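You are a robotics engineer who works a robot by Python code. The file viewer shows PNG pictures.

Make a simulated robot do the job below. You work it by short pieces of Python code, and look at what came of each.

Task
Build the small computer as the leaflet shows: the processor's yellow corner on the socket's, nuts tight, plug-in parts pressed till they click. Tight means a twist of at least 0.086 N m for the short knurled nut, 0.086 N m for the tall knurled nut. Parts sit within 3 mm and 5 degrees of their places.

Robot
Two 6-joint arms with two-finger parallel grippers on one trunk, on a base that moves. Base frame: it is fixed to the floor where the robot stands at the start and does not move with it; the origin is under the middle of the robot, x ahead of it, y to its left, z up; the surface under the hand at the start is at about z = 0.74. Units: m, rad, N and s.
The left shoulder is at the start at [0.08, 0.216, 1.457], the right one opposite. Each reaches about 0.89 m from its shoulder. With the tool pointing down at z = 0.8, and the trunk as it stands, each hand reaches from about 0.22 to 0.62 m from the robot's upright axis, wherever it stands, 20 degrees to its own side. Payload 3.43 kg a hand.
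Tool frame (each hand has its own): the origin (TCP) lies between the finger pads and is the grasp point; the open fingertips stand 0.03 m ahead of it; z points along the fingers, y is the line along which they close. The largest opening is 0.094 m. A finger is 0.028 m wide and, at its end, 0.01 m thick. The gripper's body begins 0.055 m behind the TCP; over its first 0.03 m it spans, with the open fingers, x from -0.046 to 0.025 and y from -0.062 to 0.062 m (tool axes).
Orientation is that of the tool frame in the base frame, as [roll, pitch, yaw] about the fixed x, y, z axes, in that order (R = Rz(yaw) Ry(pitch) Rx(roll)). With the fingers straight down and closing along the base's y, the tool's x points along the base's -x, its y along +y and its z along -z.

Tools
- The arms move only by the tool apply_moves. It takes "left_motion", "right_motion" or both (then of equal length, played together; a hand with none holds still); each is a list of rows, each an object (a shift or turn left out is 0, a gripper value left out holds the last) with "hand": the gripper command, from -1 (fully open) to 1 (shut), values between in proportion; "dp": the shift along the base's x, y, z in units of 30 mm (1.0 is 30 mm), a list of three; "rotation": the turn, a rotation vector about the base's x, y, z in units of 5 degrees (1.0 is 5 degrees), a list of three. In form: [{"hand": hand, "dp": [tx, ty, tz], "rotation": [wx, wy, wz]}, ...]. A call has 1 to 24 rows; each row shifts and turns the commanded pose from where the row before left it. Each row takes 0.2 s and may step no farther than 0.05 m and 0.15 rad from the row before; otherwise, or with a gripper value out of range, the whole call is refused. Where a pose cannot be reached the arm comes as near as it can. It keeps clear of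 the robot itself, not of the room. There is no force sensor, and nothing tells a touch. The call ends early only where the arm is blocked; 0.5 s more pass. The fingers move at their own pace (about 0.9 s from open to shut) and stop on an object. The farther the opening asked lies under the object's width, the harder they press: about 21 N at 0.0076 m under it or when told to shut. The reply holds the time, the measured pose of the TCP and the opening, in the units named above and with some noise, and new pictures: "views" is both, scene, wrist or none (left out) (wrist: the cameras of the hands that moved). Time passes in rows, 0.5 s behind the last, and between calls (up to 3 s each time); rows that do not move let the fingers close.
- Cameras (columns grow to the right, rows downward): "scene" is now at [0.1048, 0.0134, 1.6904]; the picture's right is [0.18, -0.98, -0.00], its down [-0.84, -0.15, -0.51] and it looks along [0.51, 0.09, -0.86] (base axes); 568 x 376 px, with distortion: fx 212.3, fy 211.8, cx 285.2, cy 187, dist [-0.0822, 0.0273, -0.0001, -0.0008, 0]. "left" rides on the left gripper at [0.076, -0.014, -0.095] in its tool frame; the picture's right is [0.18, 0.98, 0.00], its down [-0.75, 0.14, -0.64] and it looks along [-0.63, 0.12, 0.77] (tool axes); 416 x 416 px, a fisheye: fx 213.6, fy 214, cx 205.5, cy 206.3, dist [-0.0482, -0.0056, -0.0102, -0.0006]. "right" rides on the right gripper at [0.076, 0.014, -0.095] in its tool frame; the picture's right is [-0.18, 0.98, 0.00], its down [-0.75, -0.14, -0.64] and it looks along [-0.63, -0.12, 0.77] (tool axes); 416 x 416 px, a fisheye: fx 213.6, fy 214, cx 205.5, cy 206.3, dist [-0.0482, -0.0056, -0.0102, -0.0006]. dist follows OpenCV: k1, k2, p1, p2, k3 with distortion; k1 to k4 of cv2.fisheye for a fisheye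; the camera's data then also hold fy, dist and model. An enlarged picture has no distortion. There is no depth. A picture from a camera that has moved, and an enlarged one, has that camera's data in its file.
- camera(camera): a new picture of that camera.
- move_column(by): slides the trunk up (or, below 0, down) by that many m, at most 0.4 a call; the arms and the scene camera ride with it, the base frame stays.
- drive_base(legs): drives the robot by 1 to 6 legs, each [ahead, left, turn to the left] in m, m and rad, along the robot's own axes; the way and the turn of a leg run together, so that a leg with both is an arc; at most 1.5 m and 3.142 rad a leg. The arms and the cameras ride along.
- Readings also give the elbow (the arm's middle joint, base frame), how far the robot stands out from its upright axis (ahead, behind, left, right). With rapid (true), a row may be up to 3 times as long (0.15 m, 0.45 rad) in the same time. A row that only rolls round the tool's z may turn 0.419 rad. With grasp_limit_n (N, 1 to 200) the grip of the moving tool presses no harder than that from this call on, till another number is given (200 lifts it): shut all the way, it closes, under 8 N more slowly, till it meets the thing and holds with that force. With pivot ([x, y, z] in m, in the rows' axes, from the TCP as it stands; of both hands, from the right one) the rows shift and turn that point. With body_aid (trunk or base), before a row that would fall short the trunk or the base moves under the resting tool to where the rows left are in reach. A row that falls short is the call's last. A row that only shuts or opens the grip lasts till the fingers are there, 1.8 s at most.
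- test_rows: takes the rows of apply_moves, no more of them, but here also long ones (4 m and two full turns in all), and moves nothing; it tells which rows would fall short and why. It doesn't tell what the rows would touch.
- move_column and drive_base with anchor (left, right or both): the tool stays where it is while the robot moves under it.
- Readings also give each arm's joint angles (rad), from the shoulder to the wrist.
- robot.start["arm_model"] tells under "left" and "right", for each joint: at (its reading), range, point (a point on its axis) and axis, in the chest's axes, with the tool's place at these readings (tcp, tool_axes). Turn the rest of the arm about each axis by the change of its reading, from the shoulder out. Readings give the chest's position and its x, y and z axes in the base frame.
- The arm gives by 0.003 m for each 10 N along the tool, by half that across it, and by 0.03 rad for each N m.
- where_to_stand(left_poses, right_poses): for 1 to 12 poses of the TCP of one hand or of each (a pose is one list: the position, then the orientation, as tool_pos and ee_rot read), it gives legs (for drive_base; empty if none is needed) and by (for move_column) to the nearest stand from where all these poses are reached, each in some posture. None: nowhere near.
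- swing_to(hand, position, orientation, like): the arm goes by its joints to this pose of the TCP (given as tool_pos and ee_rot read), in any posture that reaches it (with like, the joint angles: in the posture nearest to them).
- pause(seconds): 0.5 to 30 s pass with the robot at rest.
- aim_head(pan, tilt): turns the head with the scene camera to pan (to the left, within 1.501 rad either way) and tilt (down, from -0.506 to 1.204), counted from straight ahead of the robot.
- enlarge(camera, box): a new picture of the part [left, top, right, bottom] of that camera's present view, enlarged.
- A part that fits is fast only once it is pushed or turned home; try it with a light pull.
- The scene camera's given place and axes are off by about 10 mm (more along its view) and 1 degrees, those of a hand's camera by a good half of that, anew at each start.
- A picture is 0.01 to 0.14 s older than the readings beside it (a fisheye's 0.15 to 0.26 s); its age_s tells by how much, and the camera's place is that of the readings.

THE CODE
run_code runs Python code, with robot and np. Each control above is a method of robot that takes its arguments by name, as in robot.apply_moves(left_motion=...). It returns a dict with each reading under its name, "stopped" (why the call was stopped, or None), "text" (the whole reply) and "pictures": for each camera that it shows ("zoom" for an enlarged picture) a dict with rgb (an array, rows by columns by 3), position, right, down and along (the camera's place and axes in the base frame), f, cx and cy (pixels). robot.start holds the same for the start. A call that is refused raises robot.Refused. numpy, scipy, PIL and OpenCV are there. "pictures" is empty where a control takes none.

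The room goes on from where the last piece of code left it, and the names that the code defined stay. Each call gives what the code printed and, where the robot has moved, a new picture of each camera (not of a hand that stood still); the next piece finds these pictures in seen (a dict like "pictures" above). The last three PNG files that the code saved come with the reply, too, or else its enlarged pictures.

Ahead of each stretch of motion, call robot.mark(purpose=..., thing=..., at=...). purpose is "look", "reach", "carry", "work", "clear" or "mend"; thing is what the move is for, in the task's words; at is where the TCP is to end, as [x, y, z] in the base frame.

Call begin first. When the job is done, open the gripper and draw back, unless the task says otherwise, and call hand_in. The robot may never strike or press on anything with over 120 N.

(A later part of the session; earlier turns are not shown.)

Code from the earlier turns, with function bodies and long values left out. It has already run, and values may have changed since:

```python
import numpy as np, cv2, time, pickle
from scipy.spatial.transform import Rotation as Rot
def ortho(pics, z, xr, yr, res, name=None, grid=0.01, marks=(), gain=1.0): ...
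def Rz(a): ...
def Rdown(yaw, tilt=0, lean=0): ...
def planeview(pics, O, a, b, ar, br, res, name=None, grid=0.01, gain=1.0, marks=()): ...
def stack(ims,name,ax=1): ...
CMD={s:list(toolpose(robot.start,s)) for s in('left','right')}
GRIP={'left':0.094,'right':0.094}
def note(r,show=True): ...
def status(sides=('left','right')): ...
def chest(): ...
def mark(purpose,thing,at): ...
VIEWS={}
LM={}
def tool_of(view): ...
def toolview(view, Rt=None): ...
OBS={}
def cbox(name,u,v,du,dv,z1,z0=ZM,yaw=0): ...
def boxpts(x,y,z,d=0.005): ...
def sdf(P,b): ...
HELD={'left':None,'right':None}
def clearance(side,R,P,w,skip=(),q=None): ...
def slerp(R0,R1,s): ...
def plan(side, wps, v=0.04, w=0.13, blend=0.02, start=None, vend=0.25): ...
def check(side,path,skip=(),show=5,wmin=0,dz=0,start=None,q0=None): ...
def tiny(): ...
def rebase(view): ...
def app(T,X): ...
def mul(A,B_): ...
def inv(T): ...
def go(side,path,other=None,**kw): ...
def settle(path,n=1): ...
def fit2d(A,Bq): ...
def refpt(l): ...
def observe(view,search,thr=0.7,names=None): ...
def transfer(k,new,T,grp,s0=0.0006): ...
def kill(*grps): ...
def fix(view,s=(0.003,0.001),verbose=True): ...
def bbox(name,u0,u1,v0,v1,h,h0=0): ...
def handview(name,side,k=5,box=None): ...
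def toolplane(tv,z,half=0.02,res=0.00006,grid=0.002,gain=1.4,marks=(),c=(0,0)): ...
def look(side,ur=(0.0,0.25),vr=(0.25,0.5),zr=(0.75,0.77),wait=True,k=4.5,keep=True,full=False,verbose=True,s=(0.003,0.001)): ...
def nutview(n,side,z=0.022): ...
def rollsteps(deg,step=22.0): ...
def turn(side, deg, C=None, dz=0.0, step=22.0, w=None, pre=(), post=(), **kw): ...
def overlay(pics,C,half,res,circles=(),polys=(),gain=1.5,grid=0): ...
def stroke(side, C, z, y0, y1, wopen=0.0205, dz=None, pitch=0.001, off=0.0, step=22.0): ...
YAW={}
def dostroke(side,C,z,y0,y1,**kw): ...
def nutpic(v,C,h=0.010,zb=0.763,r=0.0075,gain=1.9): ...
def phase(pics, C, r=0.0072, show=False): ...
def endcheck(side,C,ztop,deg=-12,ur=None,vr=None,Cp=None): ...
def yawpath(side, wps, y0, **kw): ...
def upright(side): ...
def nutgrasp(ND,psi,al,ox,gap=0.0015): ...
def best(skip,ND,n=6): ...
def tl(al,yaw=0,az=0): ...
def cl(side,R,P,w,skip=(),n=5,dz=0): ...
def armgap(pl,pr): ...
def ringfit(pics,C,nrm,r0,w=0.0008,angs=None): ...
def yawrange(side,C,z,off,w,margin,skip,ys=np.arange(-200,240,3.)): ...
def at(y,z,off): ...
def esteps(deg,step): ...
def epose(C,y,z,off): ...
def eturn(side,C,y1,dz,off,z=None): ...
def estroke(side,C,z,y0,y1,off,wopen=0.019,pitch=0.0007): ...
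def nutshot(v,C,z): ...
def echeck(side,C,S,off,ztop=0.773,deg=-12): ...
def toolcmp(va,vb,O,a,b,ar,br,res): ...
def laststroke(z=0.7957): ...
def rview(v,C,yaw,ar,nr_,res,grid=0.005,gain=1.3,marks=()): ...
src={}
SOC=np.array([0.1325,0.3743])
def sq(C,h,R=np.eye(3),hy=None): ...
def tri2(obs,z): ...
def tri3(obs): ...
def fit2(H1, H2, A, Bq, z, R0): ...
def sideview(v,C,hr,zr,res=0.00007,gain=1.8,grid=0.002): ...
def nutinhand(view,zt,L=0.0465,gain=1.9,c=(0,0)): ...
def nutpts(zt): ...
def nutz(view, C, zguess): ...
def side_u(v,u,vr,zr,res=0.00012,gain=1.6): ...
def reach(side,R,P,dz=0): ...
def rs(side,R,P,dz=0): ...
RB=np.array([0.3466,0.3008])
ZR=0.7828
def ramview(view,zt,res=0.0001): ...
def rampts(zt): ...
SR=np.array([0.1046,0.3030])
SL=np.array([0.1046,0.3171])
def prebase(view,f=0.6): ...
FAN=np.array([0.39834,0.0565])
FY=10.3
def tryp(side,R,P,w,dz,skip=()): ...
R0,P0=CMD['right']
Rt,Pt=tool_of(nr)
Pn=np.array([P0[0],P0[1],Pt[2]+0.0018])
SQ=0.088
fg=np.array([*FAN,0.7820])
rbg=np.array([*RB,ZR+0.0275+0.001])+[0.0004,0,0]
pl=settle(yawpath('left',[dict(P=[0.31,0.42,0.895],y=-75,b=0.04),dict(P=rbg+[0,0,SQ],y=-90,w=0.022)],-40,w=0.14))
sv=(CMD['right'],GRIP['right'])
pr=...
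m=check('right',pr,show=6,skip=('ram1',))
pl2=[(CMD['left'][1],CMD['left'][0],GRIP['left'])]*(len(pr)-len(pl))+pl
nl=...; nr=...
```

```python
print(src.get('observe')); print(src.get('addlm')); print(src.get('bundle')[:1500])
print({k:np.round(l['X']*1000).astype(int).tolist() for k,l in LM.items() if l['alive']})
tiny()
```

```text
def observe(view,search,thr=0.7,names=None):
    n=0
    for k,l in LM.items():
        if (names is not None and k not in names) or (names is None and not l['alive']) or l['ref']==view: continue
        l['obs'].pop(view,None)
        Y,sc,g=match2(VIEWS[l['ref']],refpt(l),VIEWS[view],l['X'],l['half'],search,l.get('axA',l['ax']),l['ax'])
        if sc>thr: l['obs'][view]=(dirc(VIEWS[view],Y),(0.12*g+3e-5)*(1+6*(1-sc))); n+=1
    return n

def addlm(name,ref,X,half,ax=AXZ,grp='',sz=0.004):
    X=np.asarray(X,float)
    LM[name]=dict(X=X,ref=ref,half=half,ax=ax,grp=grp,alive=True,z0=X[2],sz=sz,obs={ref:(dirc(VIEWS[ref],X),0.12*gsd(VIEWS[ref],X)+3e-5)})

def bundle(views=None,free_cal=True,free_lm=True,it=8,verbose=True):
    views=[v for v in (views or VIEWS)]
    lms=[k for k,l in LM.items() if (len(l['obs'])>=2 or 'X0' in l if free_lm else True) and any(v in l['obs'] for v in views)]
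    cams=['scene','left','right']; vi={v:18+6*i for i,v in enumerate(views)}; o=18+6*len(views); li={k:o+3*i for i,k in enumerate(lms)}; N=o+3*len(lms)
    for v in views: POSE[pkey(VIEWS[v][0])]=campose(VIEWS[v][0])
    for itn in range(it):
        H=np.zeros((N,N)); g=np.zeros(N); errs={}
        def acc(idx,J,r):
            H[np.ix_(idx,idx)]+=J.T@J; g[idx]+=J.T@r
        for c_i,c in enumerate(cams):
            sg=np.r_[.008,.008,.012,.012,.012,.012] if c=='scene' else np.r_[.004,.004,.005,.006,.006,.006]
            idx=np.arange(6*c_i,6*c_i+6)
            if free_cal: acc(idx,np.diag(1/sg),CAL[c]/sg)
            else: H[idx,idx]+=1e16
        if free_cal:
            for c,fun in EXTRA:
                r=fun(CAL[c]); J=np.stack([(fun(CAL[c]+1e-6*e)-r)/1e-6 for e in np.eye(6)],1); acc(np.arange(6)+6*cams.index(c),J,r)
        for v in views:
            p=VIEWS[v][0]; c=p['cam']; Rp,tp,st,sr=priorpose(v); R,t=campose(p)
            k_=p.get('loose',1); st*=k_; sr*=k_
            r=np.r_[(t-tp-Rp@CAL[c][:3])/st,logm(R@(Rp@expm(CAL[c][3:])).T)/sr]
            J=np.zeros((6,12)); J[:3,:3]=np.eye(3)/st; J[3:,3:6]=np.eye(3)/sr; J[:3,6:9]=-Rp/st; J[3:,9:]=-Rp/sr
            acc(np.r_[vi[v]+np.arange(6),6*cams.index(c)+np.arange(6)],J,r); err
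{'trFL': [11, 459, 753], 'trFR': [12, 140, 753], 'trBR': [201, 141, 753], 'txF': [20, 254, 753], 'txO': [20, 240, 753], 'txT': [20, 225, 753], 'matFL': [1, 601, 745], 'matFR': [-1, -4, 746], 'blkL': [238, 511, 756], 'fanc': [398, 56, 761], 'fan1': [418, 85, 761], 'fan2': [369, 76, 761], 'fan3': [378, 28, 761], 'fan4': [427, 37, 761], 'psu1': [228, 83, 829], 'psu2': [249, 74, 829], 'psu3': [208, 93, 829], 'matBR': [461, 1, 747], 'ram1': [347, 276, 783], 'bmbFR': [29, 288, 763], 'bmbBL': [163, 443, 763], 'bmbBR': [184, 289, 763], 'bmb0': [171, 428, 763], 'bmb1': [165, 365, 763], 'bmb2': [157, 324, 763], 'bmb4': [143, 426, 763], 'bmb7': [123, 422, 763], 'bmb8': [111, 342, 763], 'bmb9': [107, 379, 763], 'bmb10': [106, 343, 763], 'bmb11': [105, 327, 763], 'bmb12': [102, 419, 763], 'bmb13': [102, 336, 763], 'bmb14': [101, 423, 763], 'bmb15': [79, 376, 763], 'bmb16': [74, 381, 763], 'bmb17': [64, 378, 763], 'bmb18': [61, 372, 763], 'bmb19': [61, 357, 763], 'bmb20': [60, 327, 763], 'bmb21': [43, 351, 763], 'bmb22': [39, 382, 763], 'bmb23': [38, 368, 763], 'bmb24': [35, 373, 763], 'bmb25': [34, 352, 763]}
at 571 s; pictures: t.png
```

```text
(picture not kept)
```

```python
def column(by):
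    c0=chest()[0]; r=note(robot.move_column(by=float(by))); d=chest()[0]-c0
    for s in ('left','right'): CMD[s]=[CMD[s][0],CMD[s][1]+[0,0,d[2]]]
    print('column',np.round(d*1000,2),r.get('stopped')); status(); return r
nlA=nl
mark('reach','fan and second memory stick',fg)
column(-SQ)
nl=look('left',ur=(0.15,0.46),vr=(0.2,0.46),zr=(0.745,0.80),k=5)
nr=look('right',ur=(0.22,0.46),vr=(-0.02,0.2),zr=(0.745,0.80),k=5,wait=False)
Rt,Pt=tool_of(nl); print(Pt[2]-ZR)
tv=toolview(nl); a=planeview(tv,[0,0,Pt[2]-ZR],[0,1,0],[1,0,0],(-0.014,0.014),(-0.07,0.07),0.00008,grid=0.005,gain=1.3)
tv=toolview(nlA); b=planeview(tv,[0,0,Pt[2]-ZR+SQ],[0,1,0],[1,0,0],(-0.014,0.014),(-0.07,0.07),0.00008,grid=0.005,gain=1.3)
stack([a,b],'a.png',0)
```

```text
column [  0.31  -0.06 -87.7 ] None
left P=[345.1 300.8 813.2] ypr=[-89.92  -0.06   0.09] w=22.1 | meas-cmd mm [-1.9  0.   1.6] deg [ 0.06 -0.09  0.08] | q=[-0.34  0.81  0.    0.88 -0.   -1.69 -1.24]
right P=[396.8  55.2 782.9] ypr=[-79.32  -0.06   0.03] w=71.4 | meas-cmd mm [-1.6 -1.3  0.6] deg [ 0.06 -0.02  0.38] | q=[ 0.02  0.92  0.    0.56  0.   -1.49  1.36]
L141 n 3 inl 3 med mm 0.24 vs reading [ 0.7  0.1 -0.3 -0.3 -0.  -0.1] sd [0.4  0.25 0.38]
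L141 P [346.8 301.2 812.1] ypr [-89.9   -0.05   0.03] vis-cmd [-0.22  0.43  0.51] [ 0.05 -0.03  0.1 ]
R142 n 2 inl 2 med mm 0.04 vs reading [ 0.8  0.8 -0.5  0.4 -0.2  0.3] sd [0.18 0.32 0.35]
R142 P [398.2  55.6 781.4] ypr [-79.32  -0.01  -0.01] vis-cmd [-0.12 -0.93 -0.92] [0.01 0.01 0.38]
0.02931024292322837
at 573 s; pictures: scene, right, left, a.png
```

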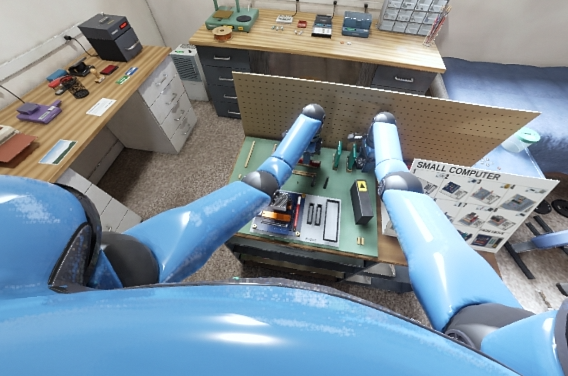

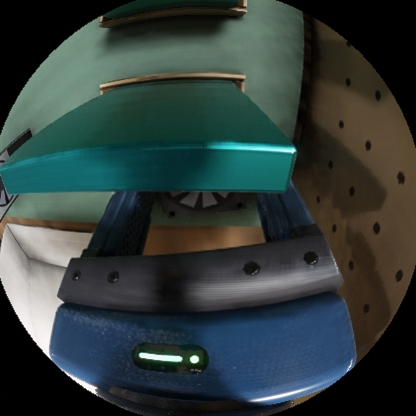

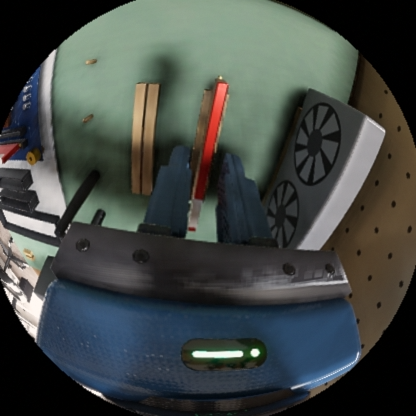

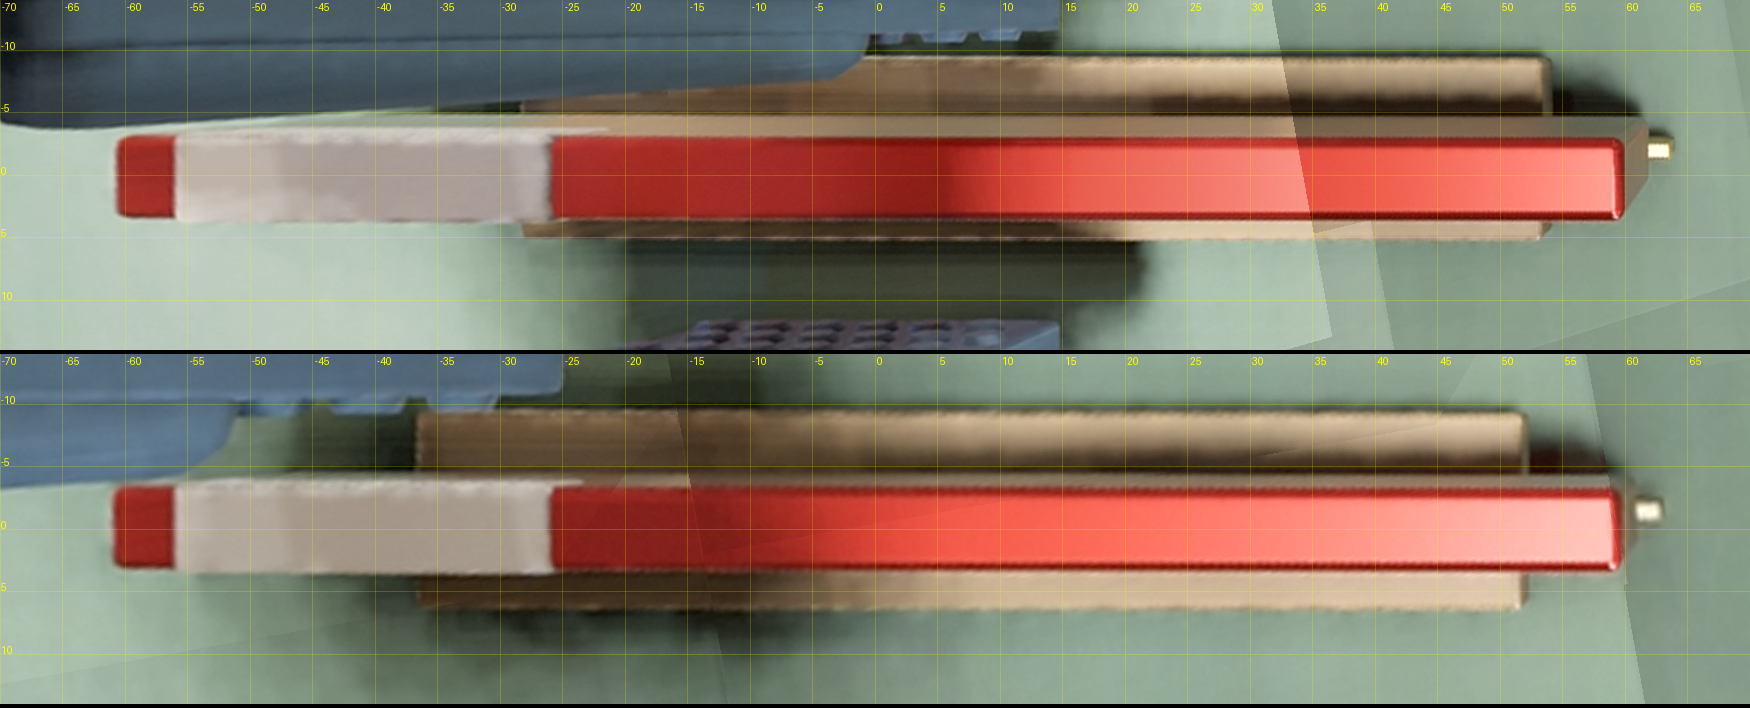

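```python
kill('fan*')
Rl,Pl=CMD['left']; Rr,Pr=CMD['right']
Pl2=Pl+[0.0001,-0.0003,-0.0018]; Pr2=Pr+[0.0002,0.0008,0]; Rr2=Rz(-0.25)@Rr
go('left',[(Pl2,Rl,0.014),(Pl2,Rl,0.014)],other=[(Pr2,Rr2,0.066),(Pr2,Rr2,0.0)])
nl=look('left',ur=(0.15,0.46),vr=(0.2,0.46),zr=(0.745,0.80),k=5)
def ramview2(view,zt):
    tv=toolview(view)
    a=planeview(tv,[0,0,zt],[0,1,0],[1,0,0],(-0.012,0.012),(-0.07,0.07),0.0001,grid=0.005,gain=1.3)
    d=np.concatenate([planeview(tv,[0,0,z],[0,1,0],[1,0,0],(-0.007,0.007),xr,0.00003,grid=0.001,gain=1.6) for z,xr in((zt,(-0.066,-0.052)),(zt,(0.053,0.067)),(zt+0.0265,(0.053,0.067)))],1); W_=max(a.shape[1],d.shape[1])
    return np.concatenate([np.pad(x,((0,3),(0,W_-x.shape[1]),(0,0))) for x in(a,d)],0)
stack([ramview2(nl,0.0275)],'a.png')
```

```text
left P=[345.2 301.5 811.2] ypr=[-89.92  -0.06   0.09] w=14.1 | meas-cmd mm [-1.9  1.   1.4] deg [ 0.06 -0.09  0.08] | q=[-0.34  0.81  0.    0.87 -0.   -1.69 -1.24]
right P=[397.4  56.7 781.8] ypr=[-79.67  -0.    -0.21] w=56.8 | meas-cmd mm [-1.2 -0.6 -0.5] deg [-0.04  0.2   0.28] | q=[ 0.02  0.93  0.    0.56 -0.   -1.49  1.37]
L143 n 0 inl 0 med mm 0.00 vs reading [ 0.  0.  0. -0. -0. -0.] sd [0.6 0.6 0.6]
L143 P [344.9 301.8 811.6] ypr [-89.93  -0.03  -0.  ] vis-cmd [-2.17  1.25  1.76] [0.03 0.   0.07]
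at 574 s; pictures: scene, right, left, a.png
```

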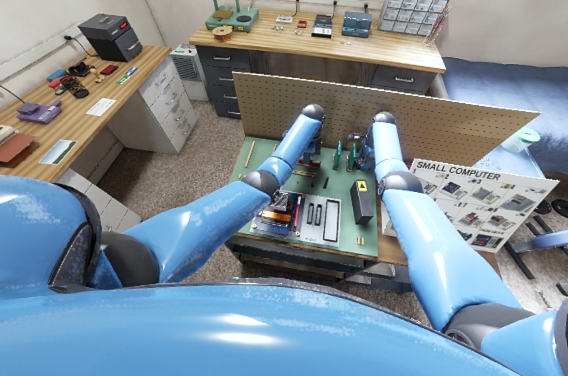

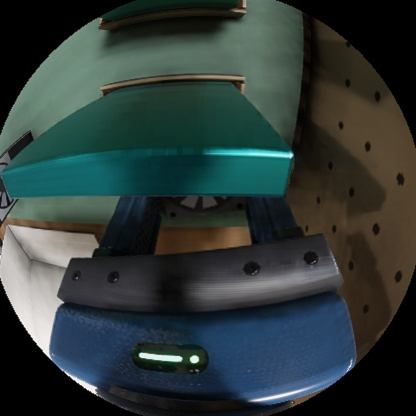

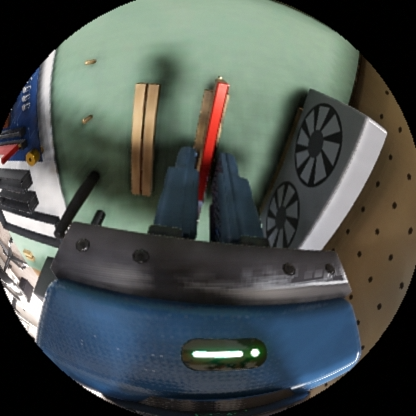

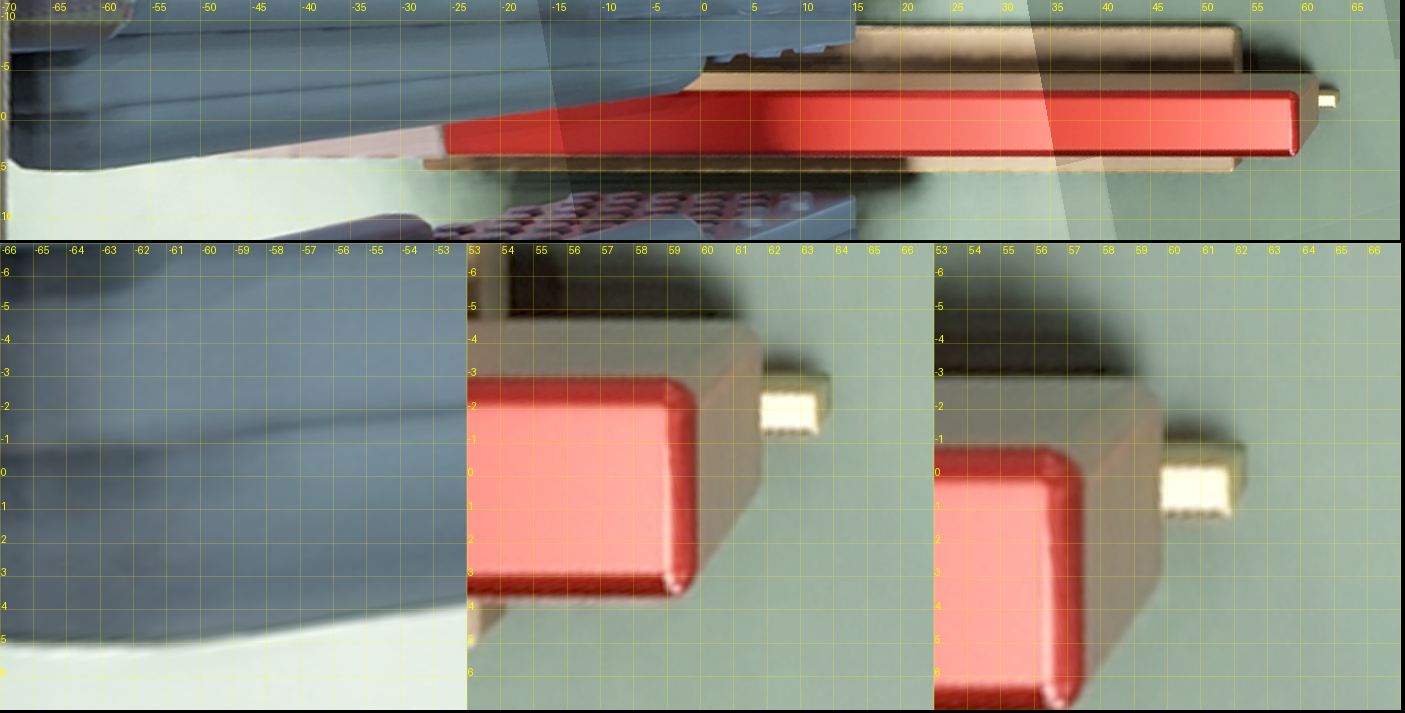

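```python
kill('ram1')
Rl,Pl=CMD['left']; Pl2=Pl+[0.0002,0,-0.0005]
go('left',[(Pl2,Rl,0.0)])
nl=look('left',ur=(0.15,0.46),vr=(0.2,0.46),zr=(0.745,0.80),k=5)
stack([ramview2(nl,0.0275)],'a.png')
```

```text
left P=[345.6 301.6 810.7] ypr=[-89.92  -0.06  -0.03] w=5.7 | meas-cmd mm [-1.7  1.1  1.4] deg [0.06 0.03 0.08] | q=[-0.34  0.82  0.    0.86 -0.   -1.68 -1.24]
L144 n 0 inl 0 med mm 0.00 vs reading [-0.  0. -0.  0.  0.  0.] sd [0.6 0.6 0.6]
L144 P [345.3 301.7 811.2] ypr [-89.95  -0.03  -0.02] vis-cmd [-1.96  1.21  1.85] [0.03 0.02 0.05]
at 576 s; pictures: scene, left, a.png
```

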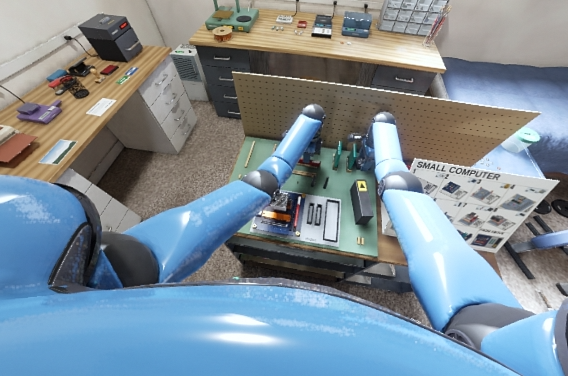

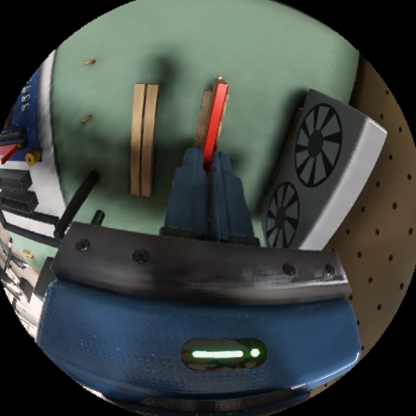

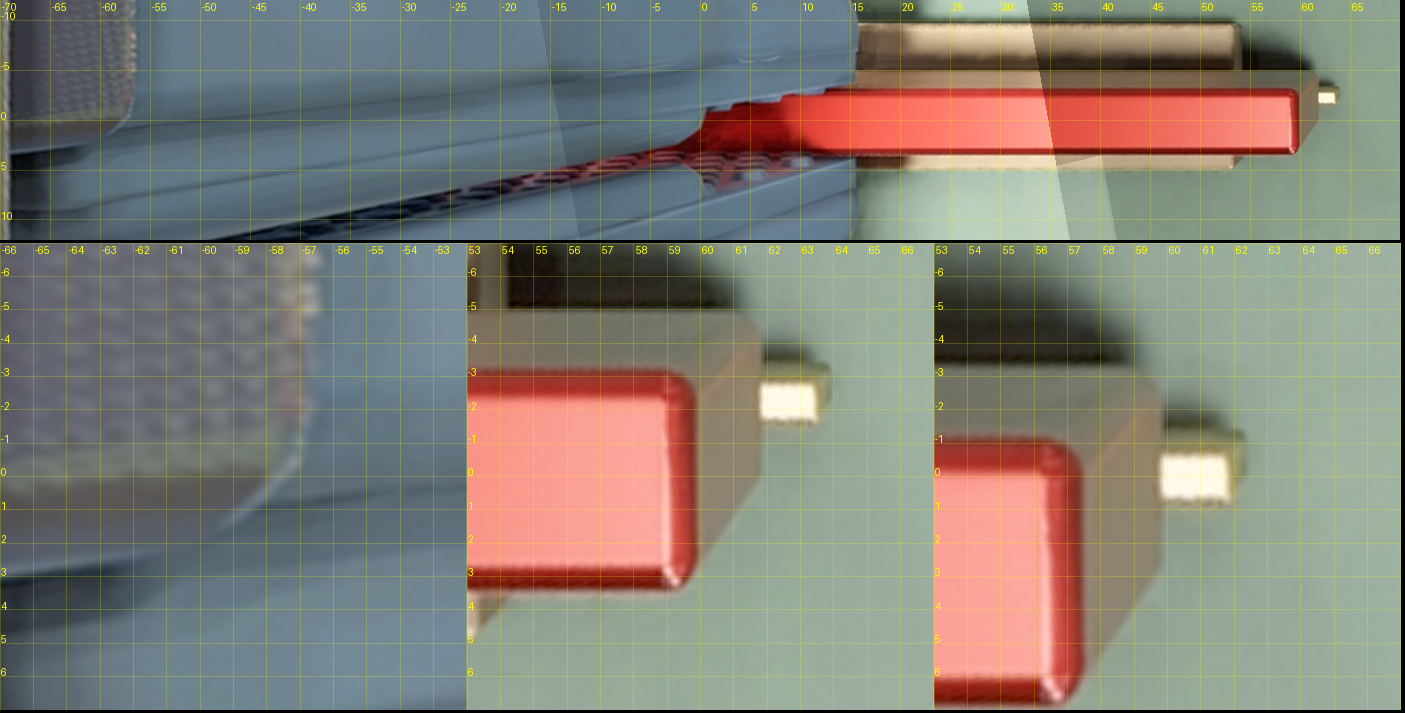

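```python
mark('carry','second memory stick and fan',[*RB,0.928])
column(0.118)
nl=look('left',ur=(0.05,0.46),vr=(0.2,0.46),zr=(0.745,0.90),k=5)
nr=look('right',ur=(0.22,0.46),vr=(-0.02,0.2),zr=(0.745,0.90),k=5.5,wait=False)
a=ramview2(nl,0.0277)
b=toolplane(toolview(nr),0.0206,0.036,0.0001,grid=0.005,gain=1.8)
stack([a,b],'a.png',0)
```

```text
column [  0.15  -0.38 117.5 ] None
left P=[345.6 301.2 926.7] ypr=[-89.92  -0.06  -0.03] w=5.7 | meas-cmd mm [-1.7  0.7 -0.1] deg [0.06 0.03 0.08] | q=[-0.34  0.82  0.    0.86 -0.   -1.68 -1.24]
right P=[397.4  56.9 900. ] ypr=[-79.78  -0.    -0.21] w=56.8 | meas-cmd mm [-1.2 -0.4  0.2] deg [-0.04  0.2   0.17] | q=[ 0.02  0.93  0.    0.56 -0.   -1.49  1.37]
L145 n 10 inl 9 med mm 0.08 vs reading [ 1.5  0.2 -0.4 -0.4 -0.9 -0.8] sd [0.23 0.28 0.31]
L145 P [347.9 301.1 927.5] ypr [-89.93  -0.03   0.01] vis-cmd [0.61 0.6  0.72] [ 0.03 -0.01  0.07]
R146 n 4 inl 3 med mm 0.10 vs reading [ 0.  -0.3 -0.6 -0.  -0.1  0.4] sd [0.4  0.26 0.4 ]
R146 P [397.7  56.1 899.7] ypr [-79.78   0.01  -0.23] vis-cmd [-0.87 -1.18 -0.07] [-0.05  0.22  0.17]
at 579 s; pictures: scene, right, left, a.png
```

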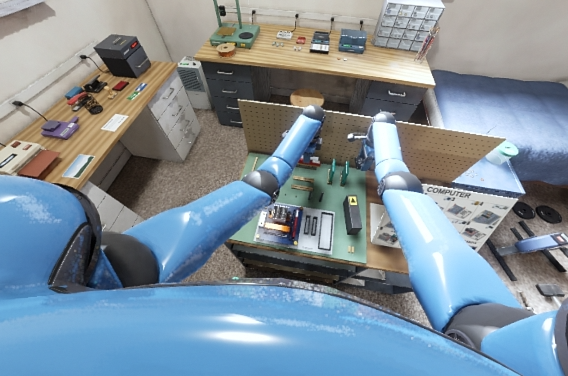

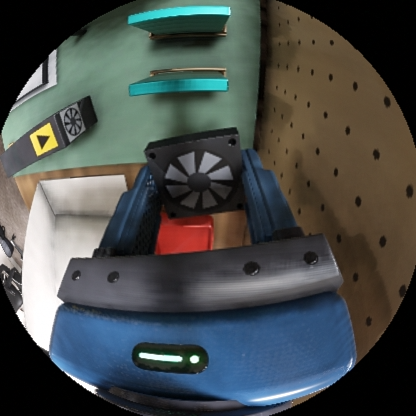

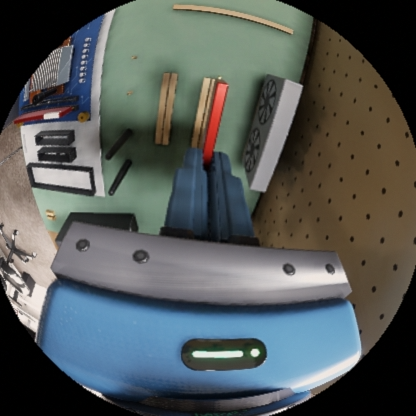

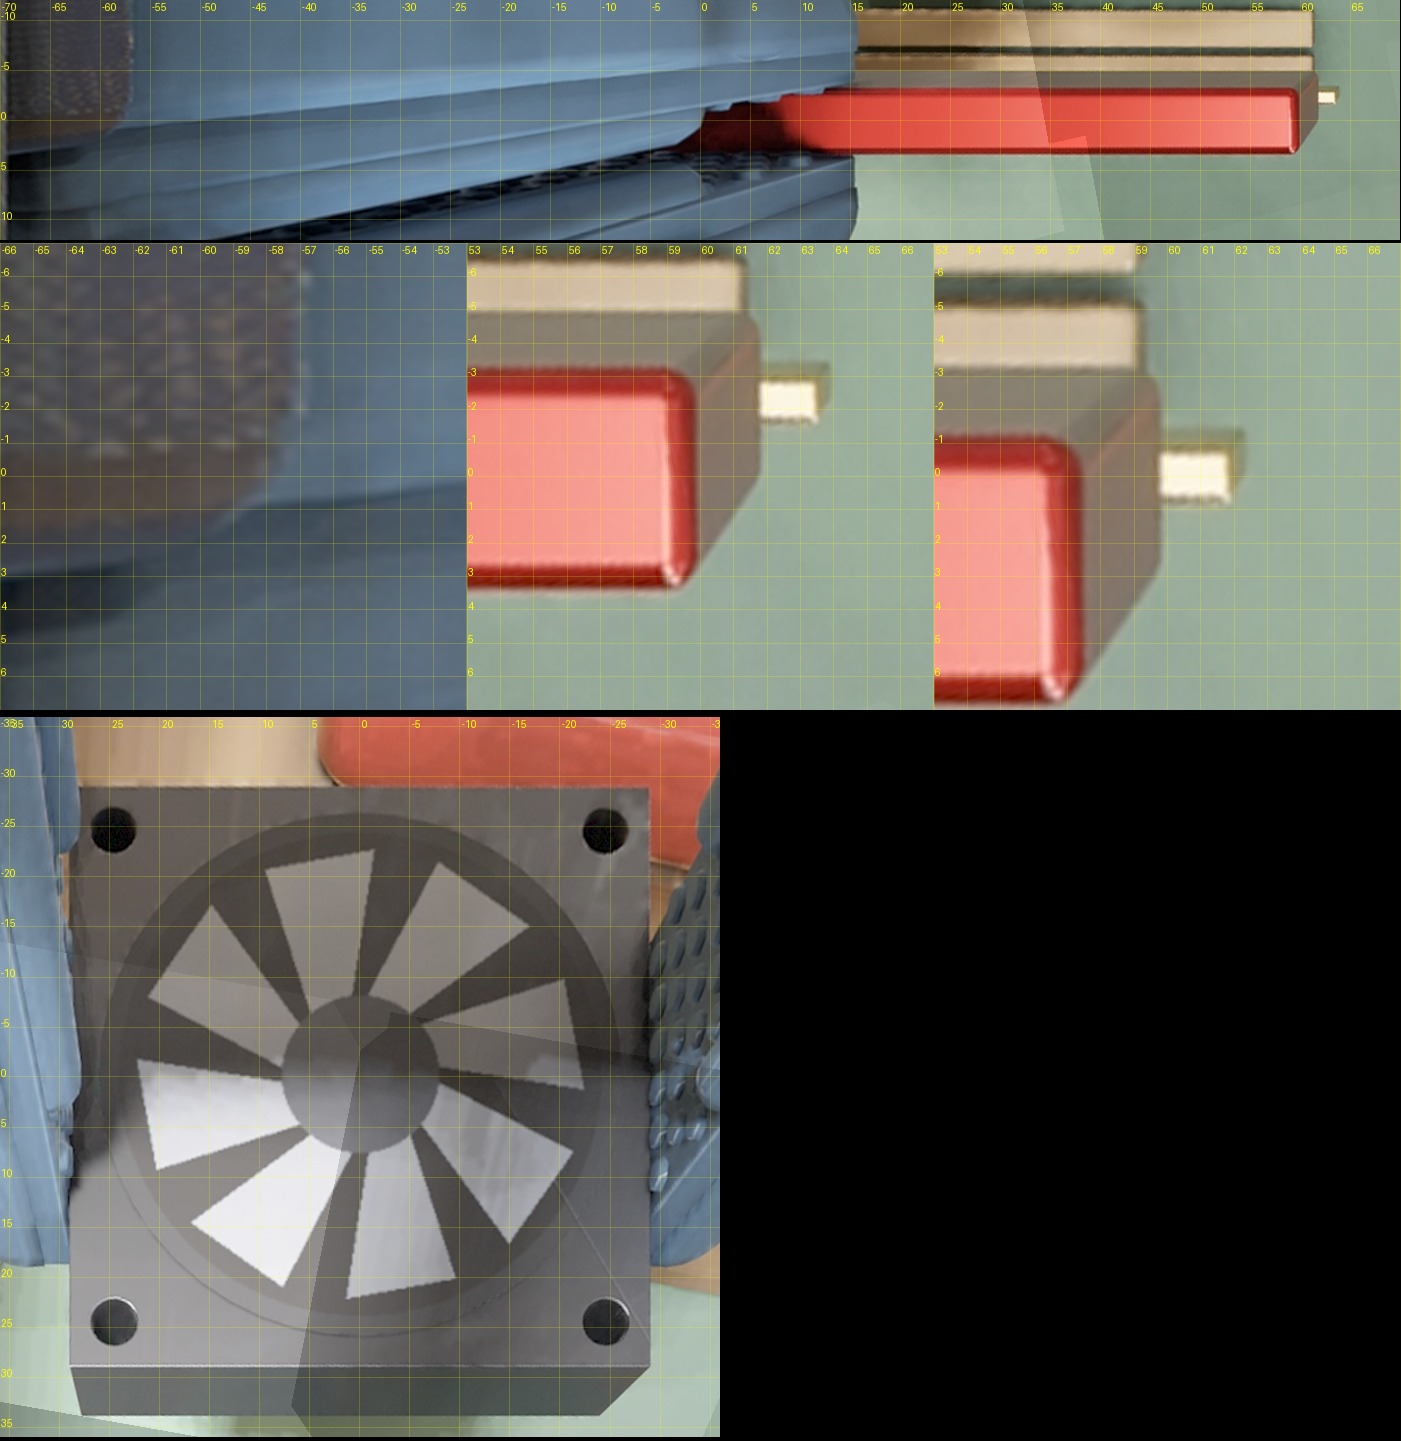

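```python
rebase(nl); OBS.pop('ramB'); OBS.pop('fan')
HELD['left']=rampts(0.0277)+[-0.0005,0,0]; HELD['right']=boxpts((-0.029,0.029),(-0.029,0.029),(0.0206,0.0346),0.005)
PE=[np.array([0.0618,0.0001,0.0637]),np.array([-0.0629,0.0001,0.0637])]
c=SL+[-0.0005,-0.0001]; hv=np.array([*c,0.8400])
pl=settle(yawpath('left',[dict(P=[0.215,0.316,0.908],y=-12,b=0.025),dict(P=[0.125,0.3175,0.874],y=0,b=0.012),dict(P=[*c,0.858],y=0.05,v=0.018,b=0.008),dict(P=hv,y=0.05,v=0.010)],-90,v=0.03,w=0.12))
m=check('left',pl,show=8,wmin=0.0057)
g=armgap([(p,r,0.006) for p,r,w in pl],[(CMD['right'][1],CMD['right'][0],0.057)])
if m>0.0035:
    mark('carry','second memory stick',hv)
    go('left',pl); YAW['left']=0
    nl=look('left',k=5); Rt,Pt=tool_of(nl)
    for e in PE: print(np.round((Pt+Rt@e)*1000,2))
    stack([ramview2(nl,0.0277)],'a.png')
else: tiny()
```

```text
rebase left P [347.9 301.1 927.5] ypr [-89.93  -0.03   0.01] shift mm [0.6 0.6 0.7] deg [ 0.03 -0.01  0.07]
rows 21 unreached [] q end [-0.5   0.07  0.    1.76  0.   -1.83  0.5 ] min q4 0.90 min q6 -1.94
 clear: ['held/slotL 4.5@19', 'f+/tnR 5.8@17', 'held/cover 6.4@19', 'held/tnR 6.6@15', 'held/ram1 7.5@17', 'held/pinR 9.1@19', 'held/slotR 9.9@19', 'held/hstab 10.3@19']
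arm gap 89 mm at row 0
left P=[102.1 317.1 840.1] ypr=[-0.2  -0.   -0.15] w=5.7 | meas-cmd mm [-2.   0.1  0.1] deg [-0.15  0.   -0.25] | q=[-0.51  0.07  0.    1.77  0.   -1.84  0.5 ]
L147 n 14 inl 14 med mm 0.03 vs reading [ 1.8 -0.3  0.1 -0.1 -0.7 -0.7] sd [0.16 0.16 0.13]
L147 P [103.2 317.  840. ] ypr [-0.26  0.05 -0.15] vis-cmd [-0.94  0.01  0.03] [-0.15 -0.05 -0.31]
[ 41.42 317.23 776.28]
[166.12 316.66 776.39]
at 584 s; pictures: scene, left, a.png
```

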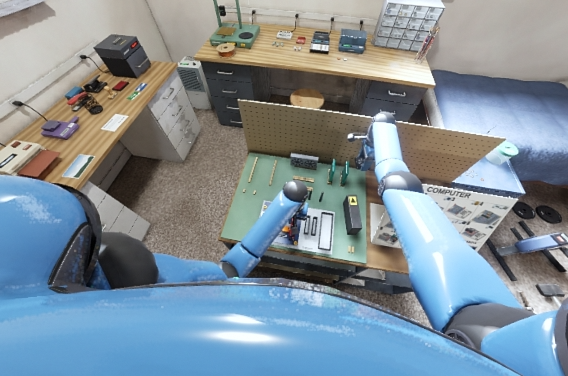

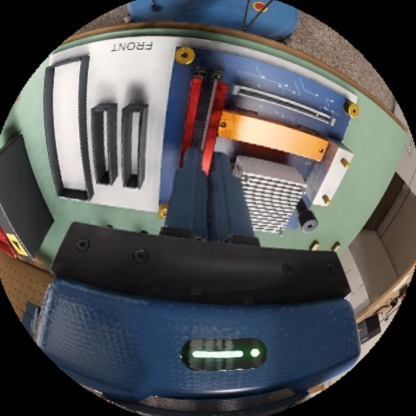

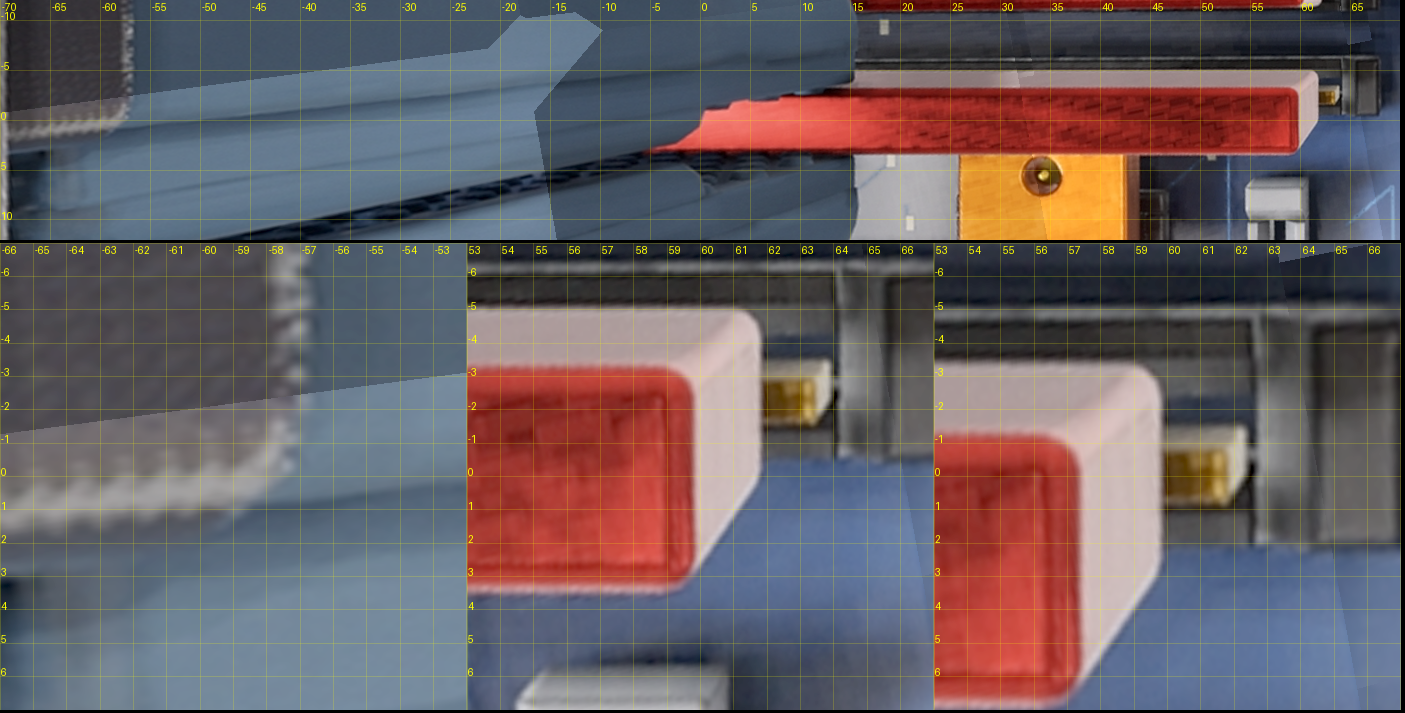

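```python
prebase(nl,0.7)
c=np.array([0.1039,0.3170])
go('left',settle(plan('left',[dict(P=[*c,0.8322],R=Rdown(0.08),v=0.003)])))
nl=look('left',k=5); Rt,Pt=tool_of(nl)
for e in PE: print(np.round((Pt+Rt@e)*1000,2))
stack([ramview2(nl,0.0277)],'a.png')
```

```text
left P=[102.3 316.  834.1] ypr=[ 0.32 -0.17  0.49] w=5.7 | meas-cmd mm [-1.6 -1.   1.9] deg [0.49 0.17 0.24] | q=[-0.51  0.07  0.    1.74 -0.   -1.82  0.51]
L148 n 14 inl 14 med mm 0.06 vs reading [ 1.6 -0.2 -0.2 -0.4 -0.3 -1.4] sd [0.16 0.15 0.13]
L148 P [103.8 316.1 833.2] ypr [ 0.26 -0.1   0.48] vis-cmd [-0.12 -0.92  1.01] [0.48 0.1  0.18]
[ 41.87 316.44 769.62]
[166.56 317.   769.41]
at 585 s; pictures: scene, left, a.png
```

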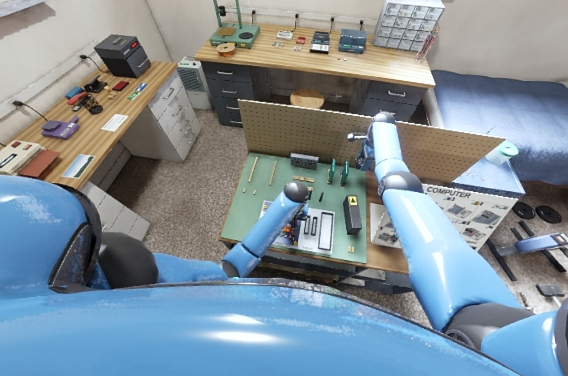

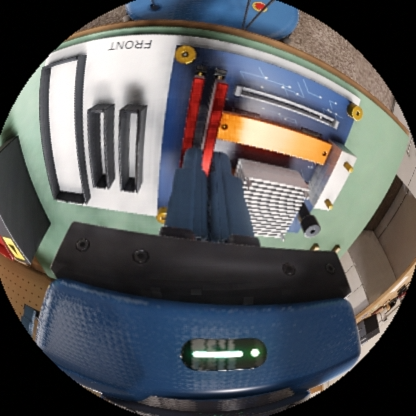

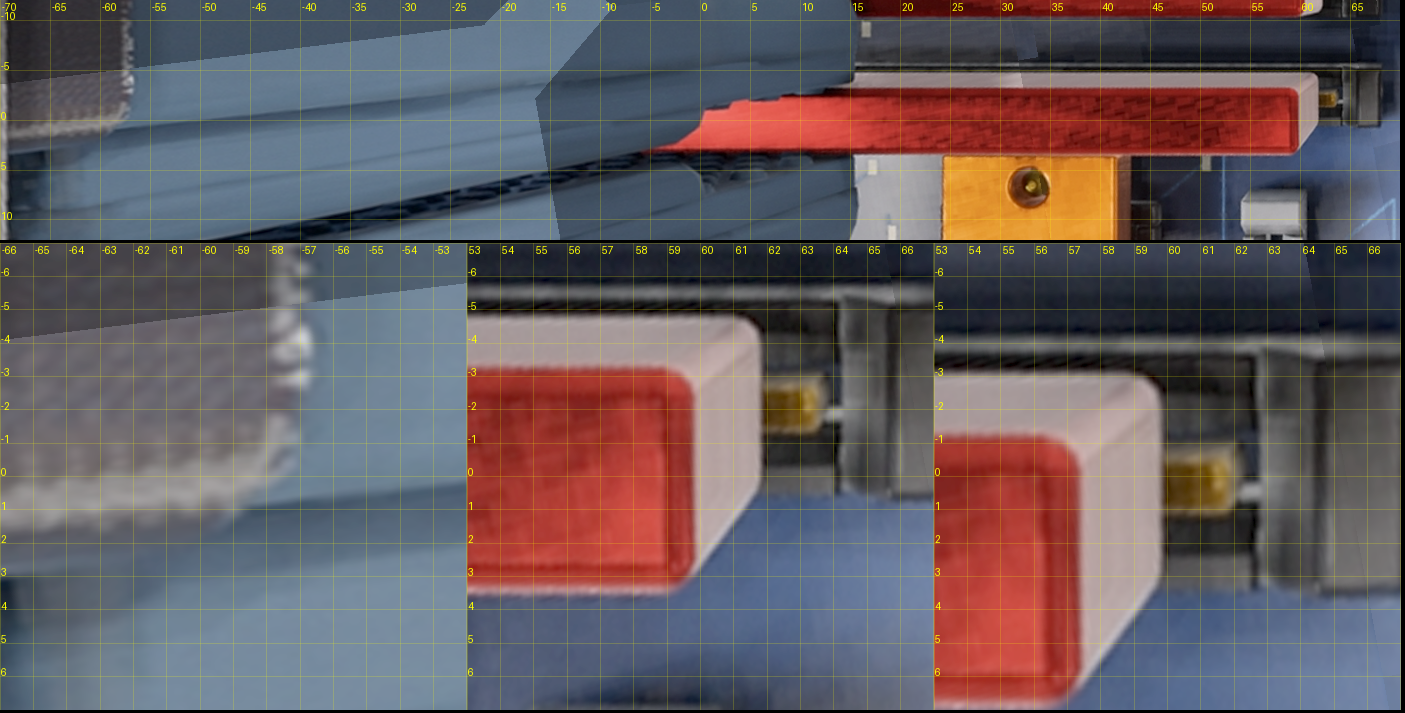

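```python
R0,P0=CMD['left']
mark('work','second memory stick',[*c,0.8298])
Rn=Rz(-0.05)@Rot.from_euler('x',-0.15,degrees=True).as_matrix()@R0
go('left',settle(plan('left',[dict(P=P0+[0.0002,0.0006,-0.0015],R=Rn,v=0.0015,b=0.0005),dict(P=P0+[0.0002,0.0006,-0.0085],v=0.002)])))
nl=look('left',k=5); Rt,Pt=tool_of(nl)
for e in PE: print(np.round((Pt+Rt@e)*1000,2))
stack([ramview2(nl,0.0277)],'a.png')
```

```text
left P=[102.7 316.6 832. ] ypr=[ 0.37 -0.06 -0.15] w=5.7 | meas-cmd mm [-1.4 -1.   8.3] deg [0.   0.06 0.34] | q=[-0.5   0.07  0.    1.74  0.   -1.81  0.51]
L149 n 14 inl 14 med mm 0.06 vs reading [ 1.2 -0.2 -1.  -0.4 -0.2 -1.9] sd [0.16 0.15 0.14]
L149 P [103.7 316.6 831.1] ypr [ 0.3   0.01 -0.21] vis-cmd [-0.38 -1.02  7.37] [-0.06 -0.01  0.27]
[ 41.94 316.12 767.35]
[166.63 316.78 767.38]
at 588 s; pictures: scene, a.png
```

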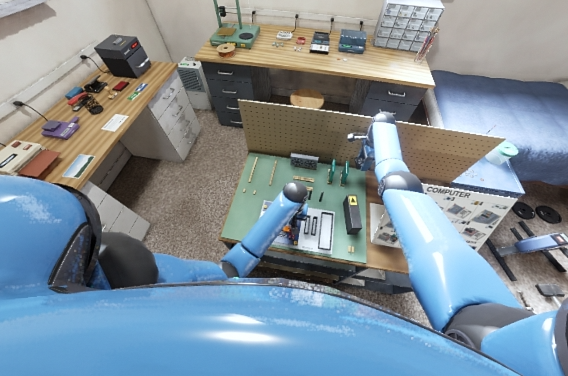

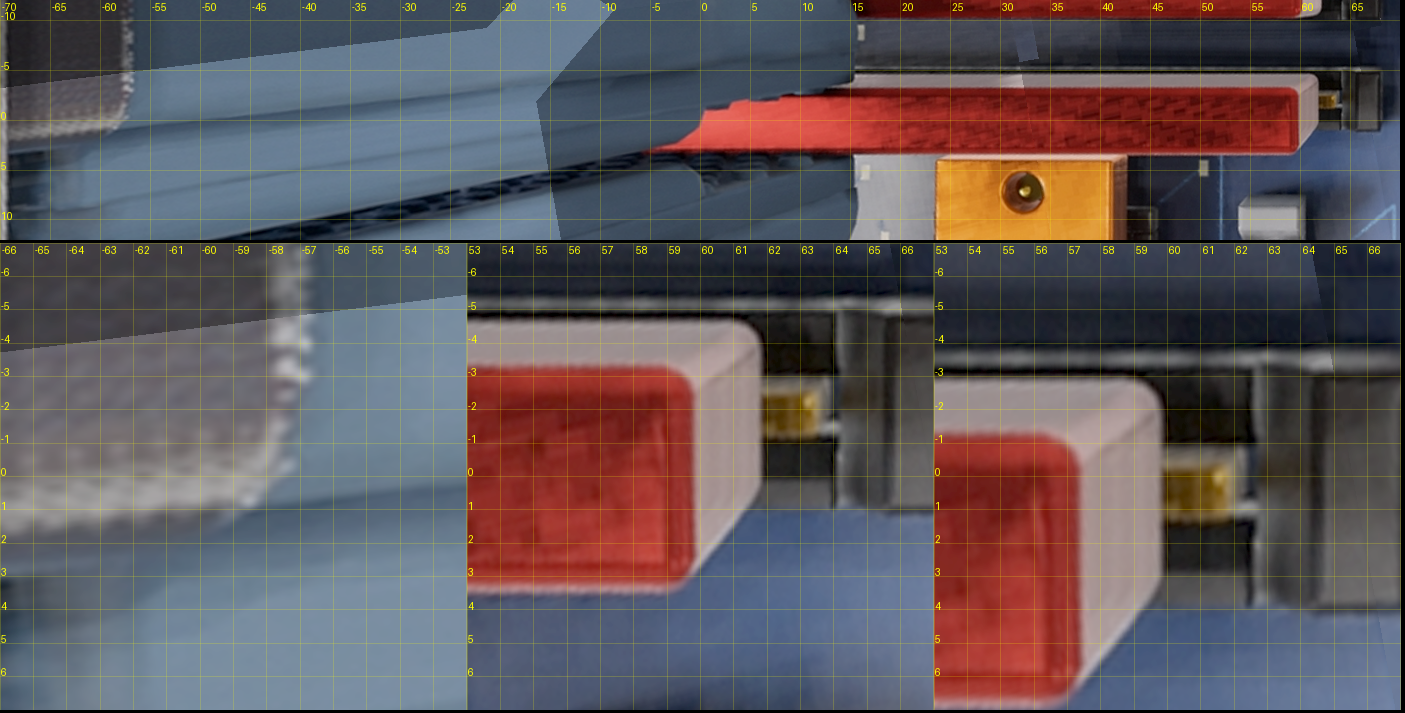

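```python
R0,P0=CMD['left']; piv=P0+R0@[0,0,0.029]
path=[]
for f in (0.15,0.4,0.65,0.88,1.0):
    Rx=Rot.from_euler('x',-10*f,degrees=True).as_matrix(); path.append((piv+Rx@(P0-piv)+[0,0.0005*f,-0.0015*f],Rx@R0,0.0))
print(reach('left',path[-1][1],path[-1][0]+[0,0,0.007])[0])
cl('left',path[-1][1],path[-1][0]+[0,0,0.007],0.0062,skip=('ram1','slotL'))
go('left',settle(path))
nl=look('left',k=5); Rt,Pt=tool_of(nl); print('pinch',np.round((Pt+Rt@[0,0,0.0277])*1000,2))
def ramends(view,z=0.799,res=0.00004): return ortho(VIEWS[view],z,(0.034,0.056),(0.296,0.326),res,grid=0.002,gain=1.6)
stack([ramends('L149'),ramends(nl)],'a.png')
```

```text
5.950547438226013e-14
q [-0.4   0.02  0.    1.77  0.17 -1.73  0.43] err 0.0 ['held/board 2.9', 'held/slotR 3.8', 'held/tnR 5.7', 'f+/tnR 6.5', 'held/cover 7.3']
left P=[103.4 322.8 827.8] ypr=[ 0.26 -0.06 -9.77] w=6.1 | meas-cmd mm [-0.7 -0.3  6.1] deg [0.38 0.05 0.23] | q=[-0.4   0.02  0.    1.78  0.16 -1.73  0.44]
L150 n 14 inl 14 med mm 0.05 vs reading [ 0.5  0.7 -0.   0.3  0.  -1.5] sd [0.15 0.14 0.12]
L150 P [103.6 323.8 828.4] ypr [ 0.17  0.02 -9.72] vis-cmd [-0.46  0.64  6.69] [ 0.43 -0.03  0.14]
pinch [103.66 319.1  801.13]
at 589 s; pictures: scene, left, a.png
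```

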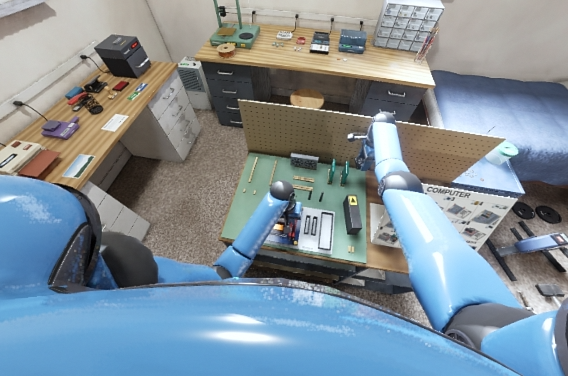

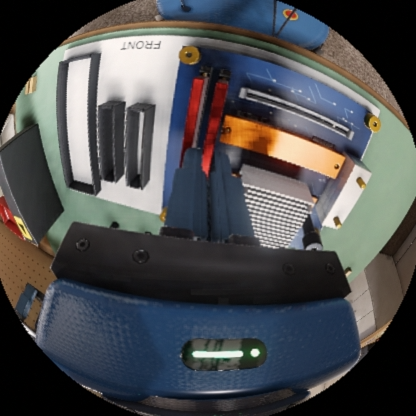

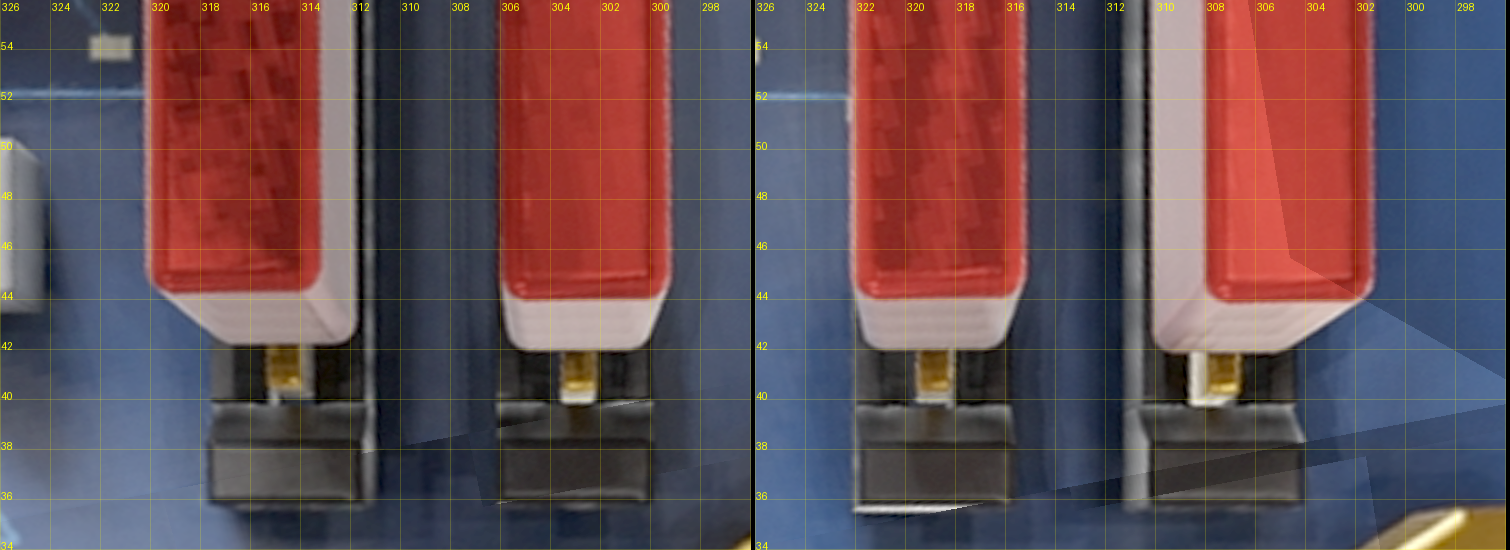

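```python
R0,P0=CMD['left']; Rt,Pt=tool_of(nl)
a=P0+[0,-0.0012,0.002]; b=P0+[0,-0.0020,0.0052]
path=[(a,R0,0.0),(b,R0,0.0),(b,R0,0.0105)]
top=np.array([0.1040,0.3178,0.8375])
pv=b+R0@[0,0,0.029]; pe=top+Rdown(0.1)@[0,0,0.029]
for f,h,w in ((0.1,0.55,0.0105),(0.4,0.95,0.0105),(0.75,1.0,0.007),(1.0,1.0,0.002)):
    R=slerp(R0,Rdown(0.1),f); p=pv+(pe-pv)*[f,f,h]+[0,0,0.0015*(f<1)]; path.append((p-R@[0,0,0.029],R,w))
HELD['left']=None
go('left',settle(path))
nl=look('left',k=5); Rt,Pt=tool_of(nl)
stack([ramends('L150'),ramends(nl),ortho(VIEWS[nl],0.801,(0.03,0.14),(0.29,0.335),0.00012,grid=0.005,gain=1.5)],'a.png')
```

```text
left P=[102.8 315.9 836.7] ypr=[ 0.26 -0.06  0.15] w=2.0 | meas-cmd mm [-1.2 -1.9 -0.8] deg [0.15 0.06 0.16] | q=[-0.51  0.07  0.    1.76 -0.   -1.83  0.51]
L151 n 14 inl 14 med mm 0.06 vs reading [ 1.   0.6  0.1 -0.1 -0.1 -1.2] sd [0.16 0.15 0.14]
L151 P [103.8 316.8 837.1] ypr [ 0.24 -0.04  0.13] vis-cmd [-0.23 -1.03 -0.4 ] [0.13 0.04 0.14]
at 592 s; pictures: scene, left, a.png
```

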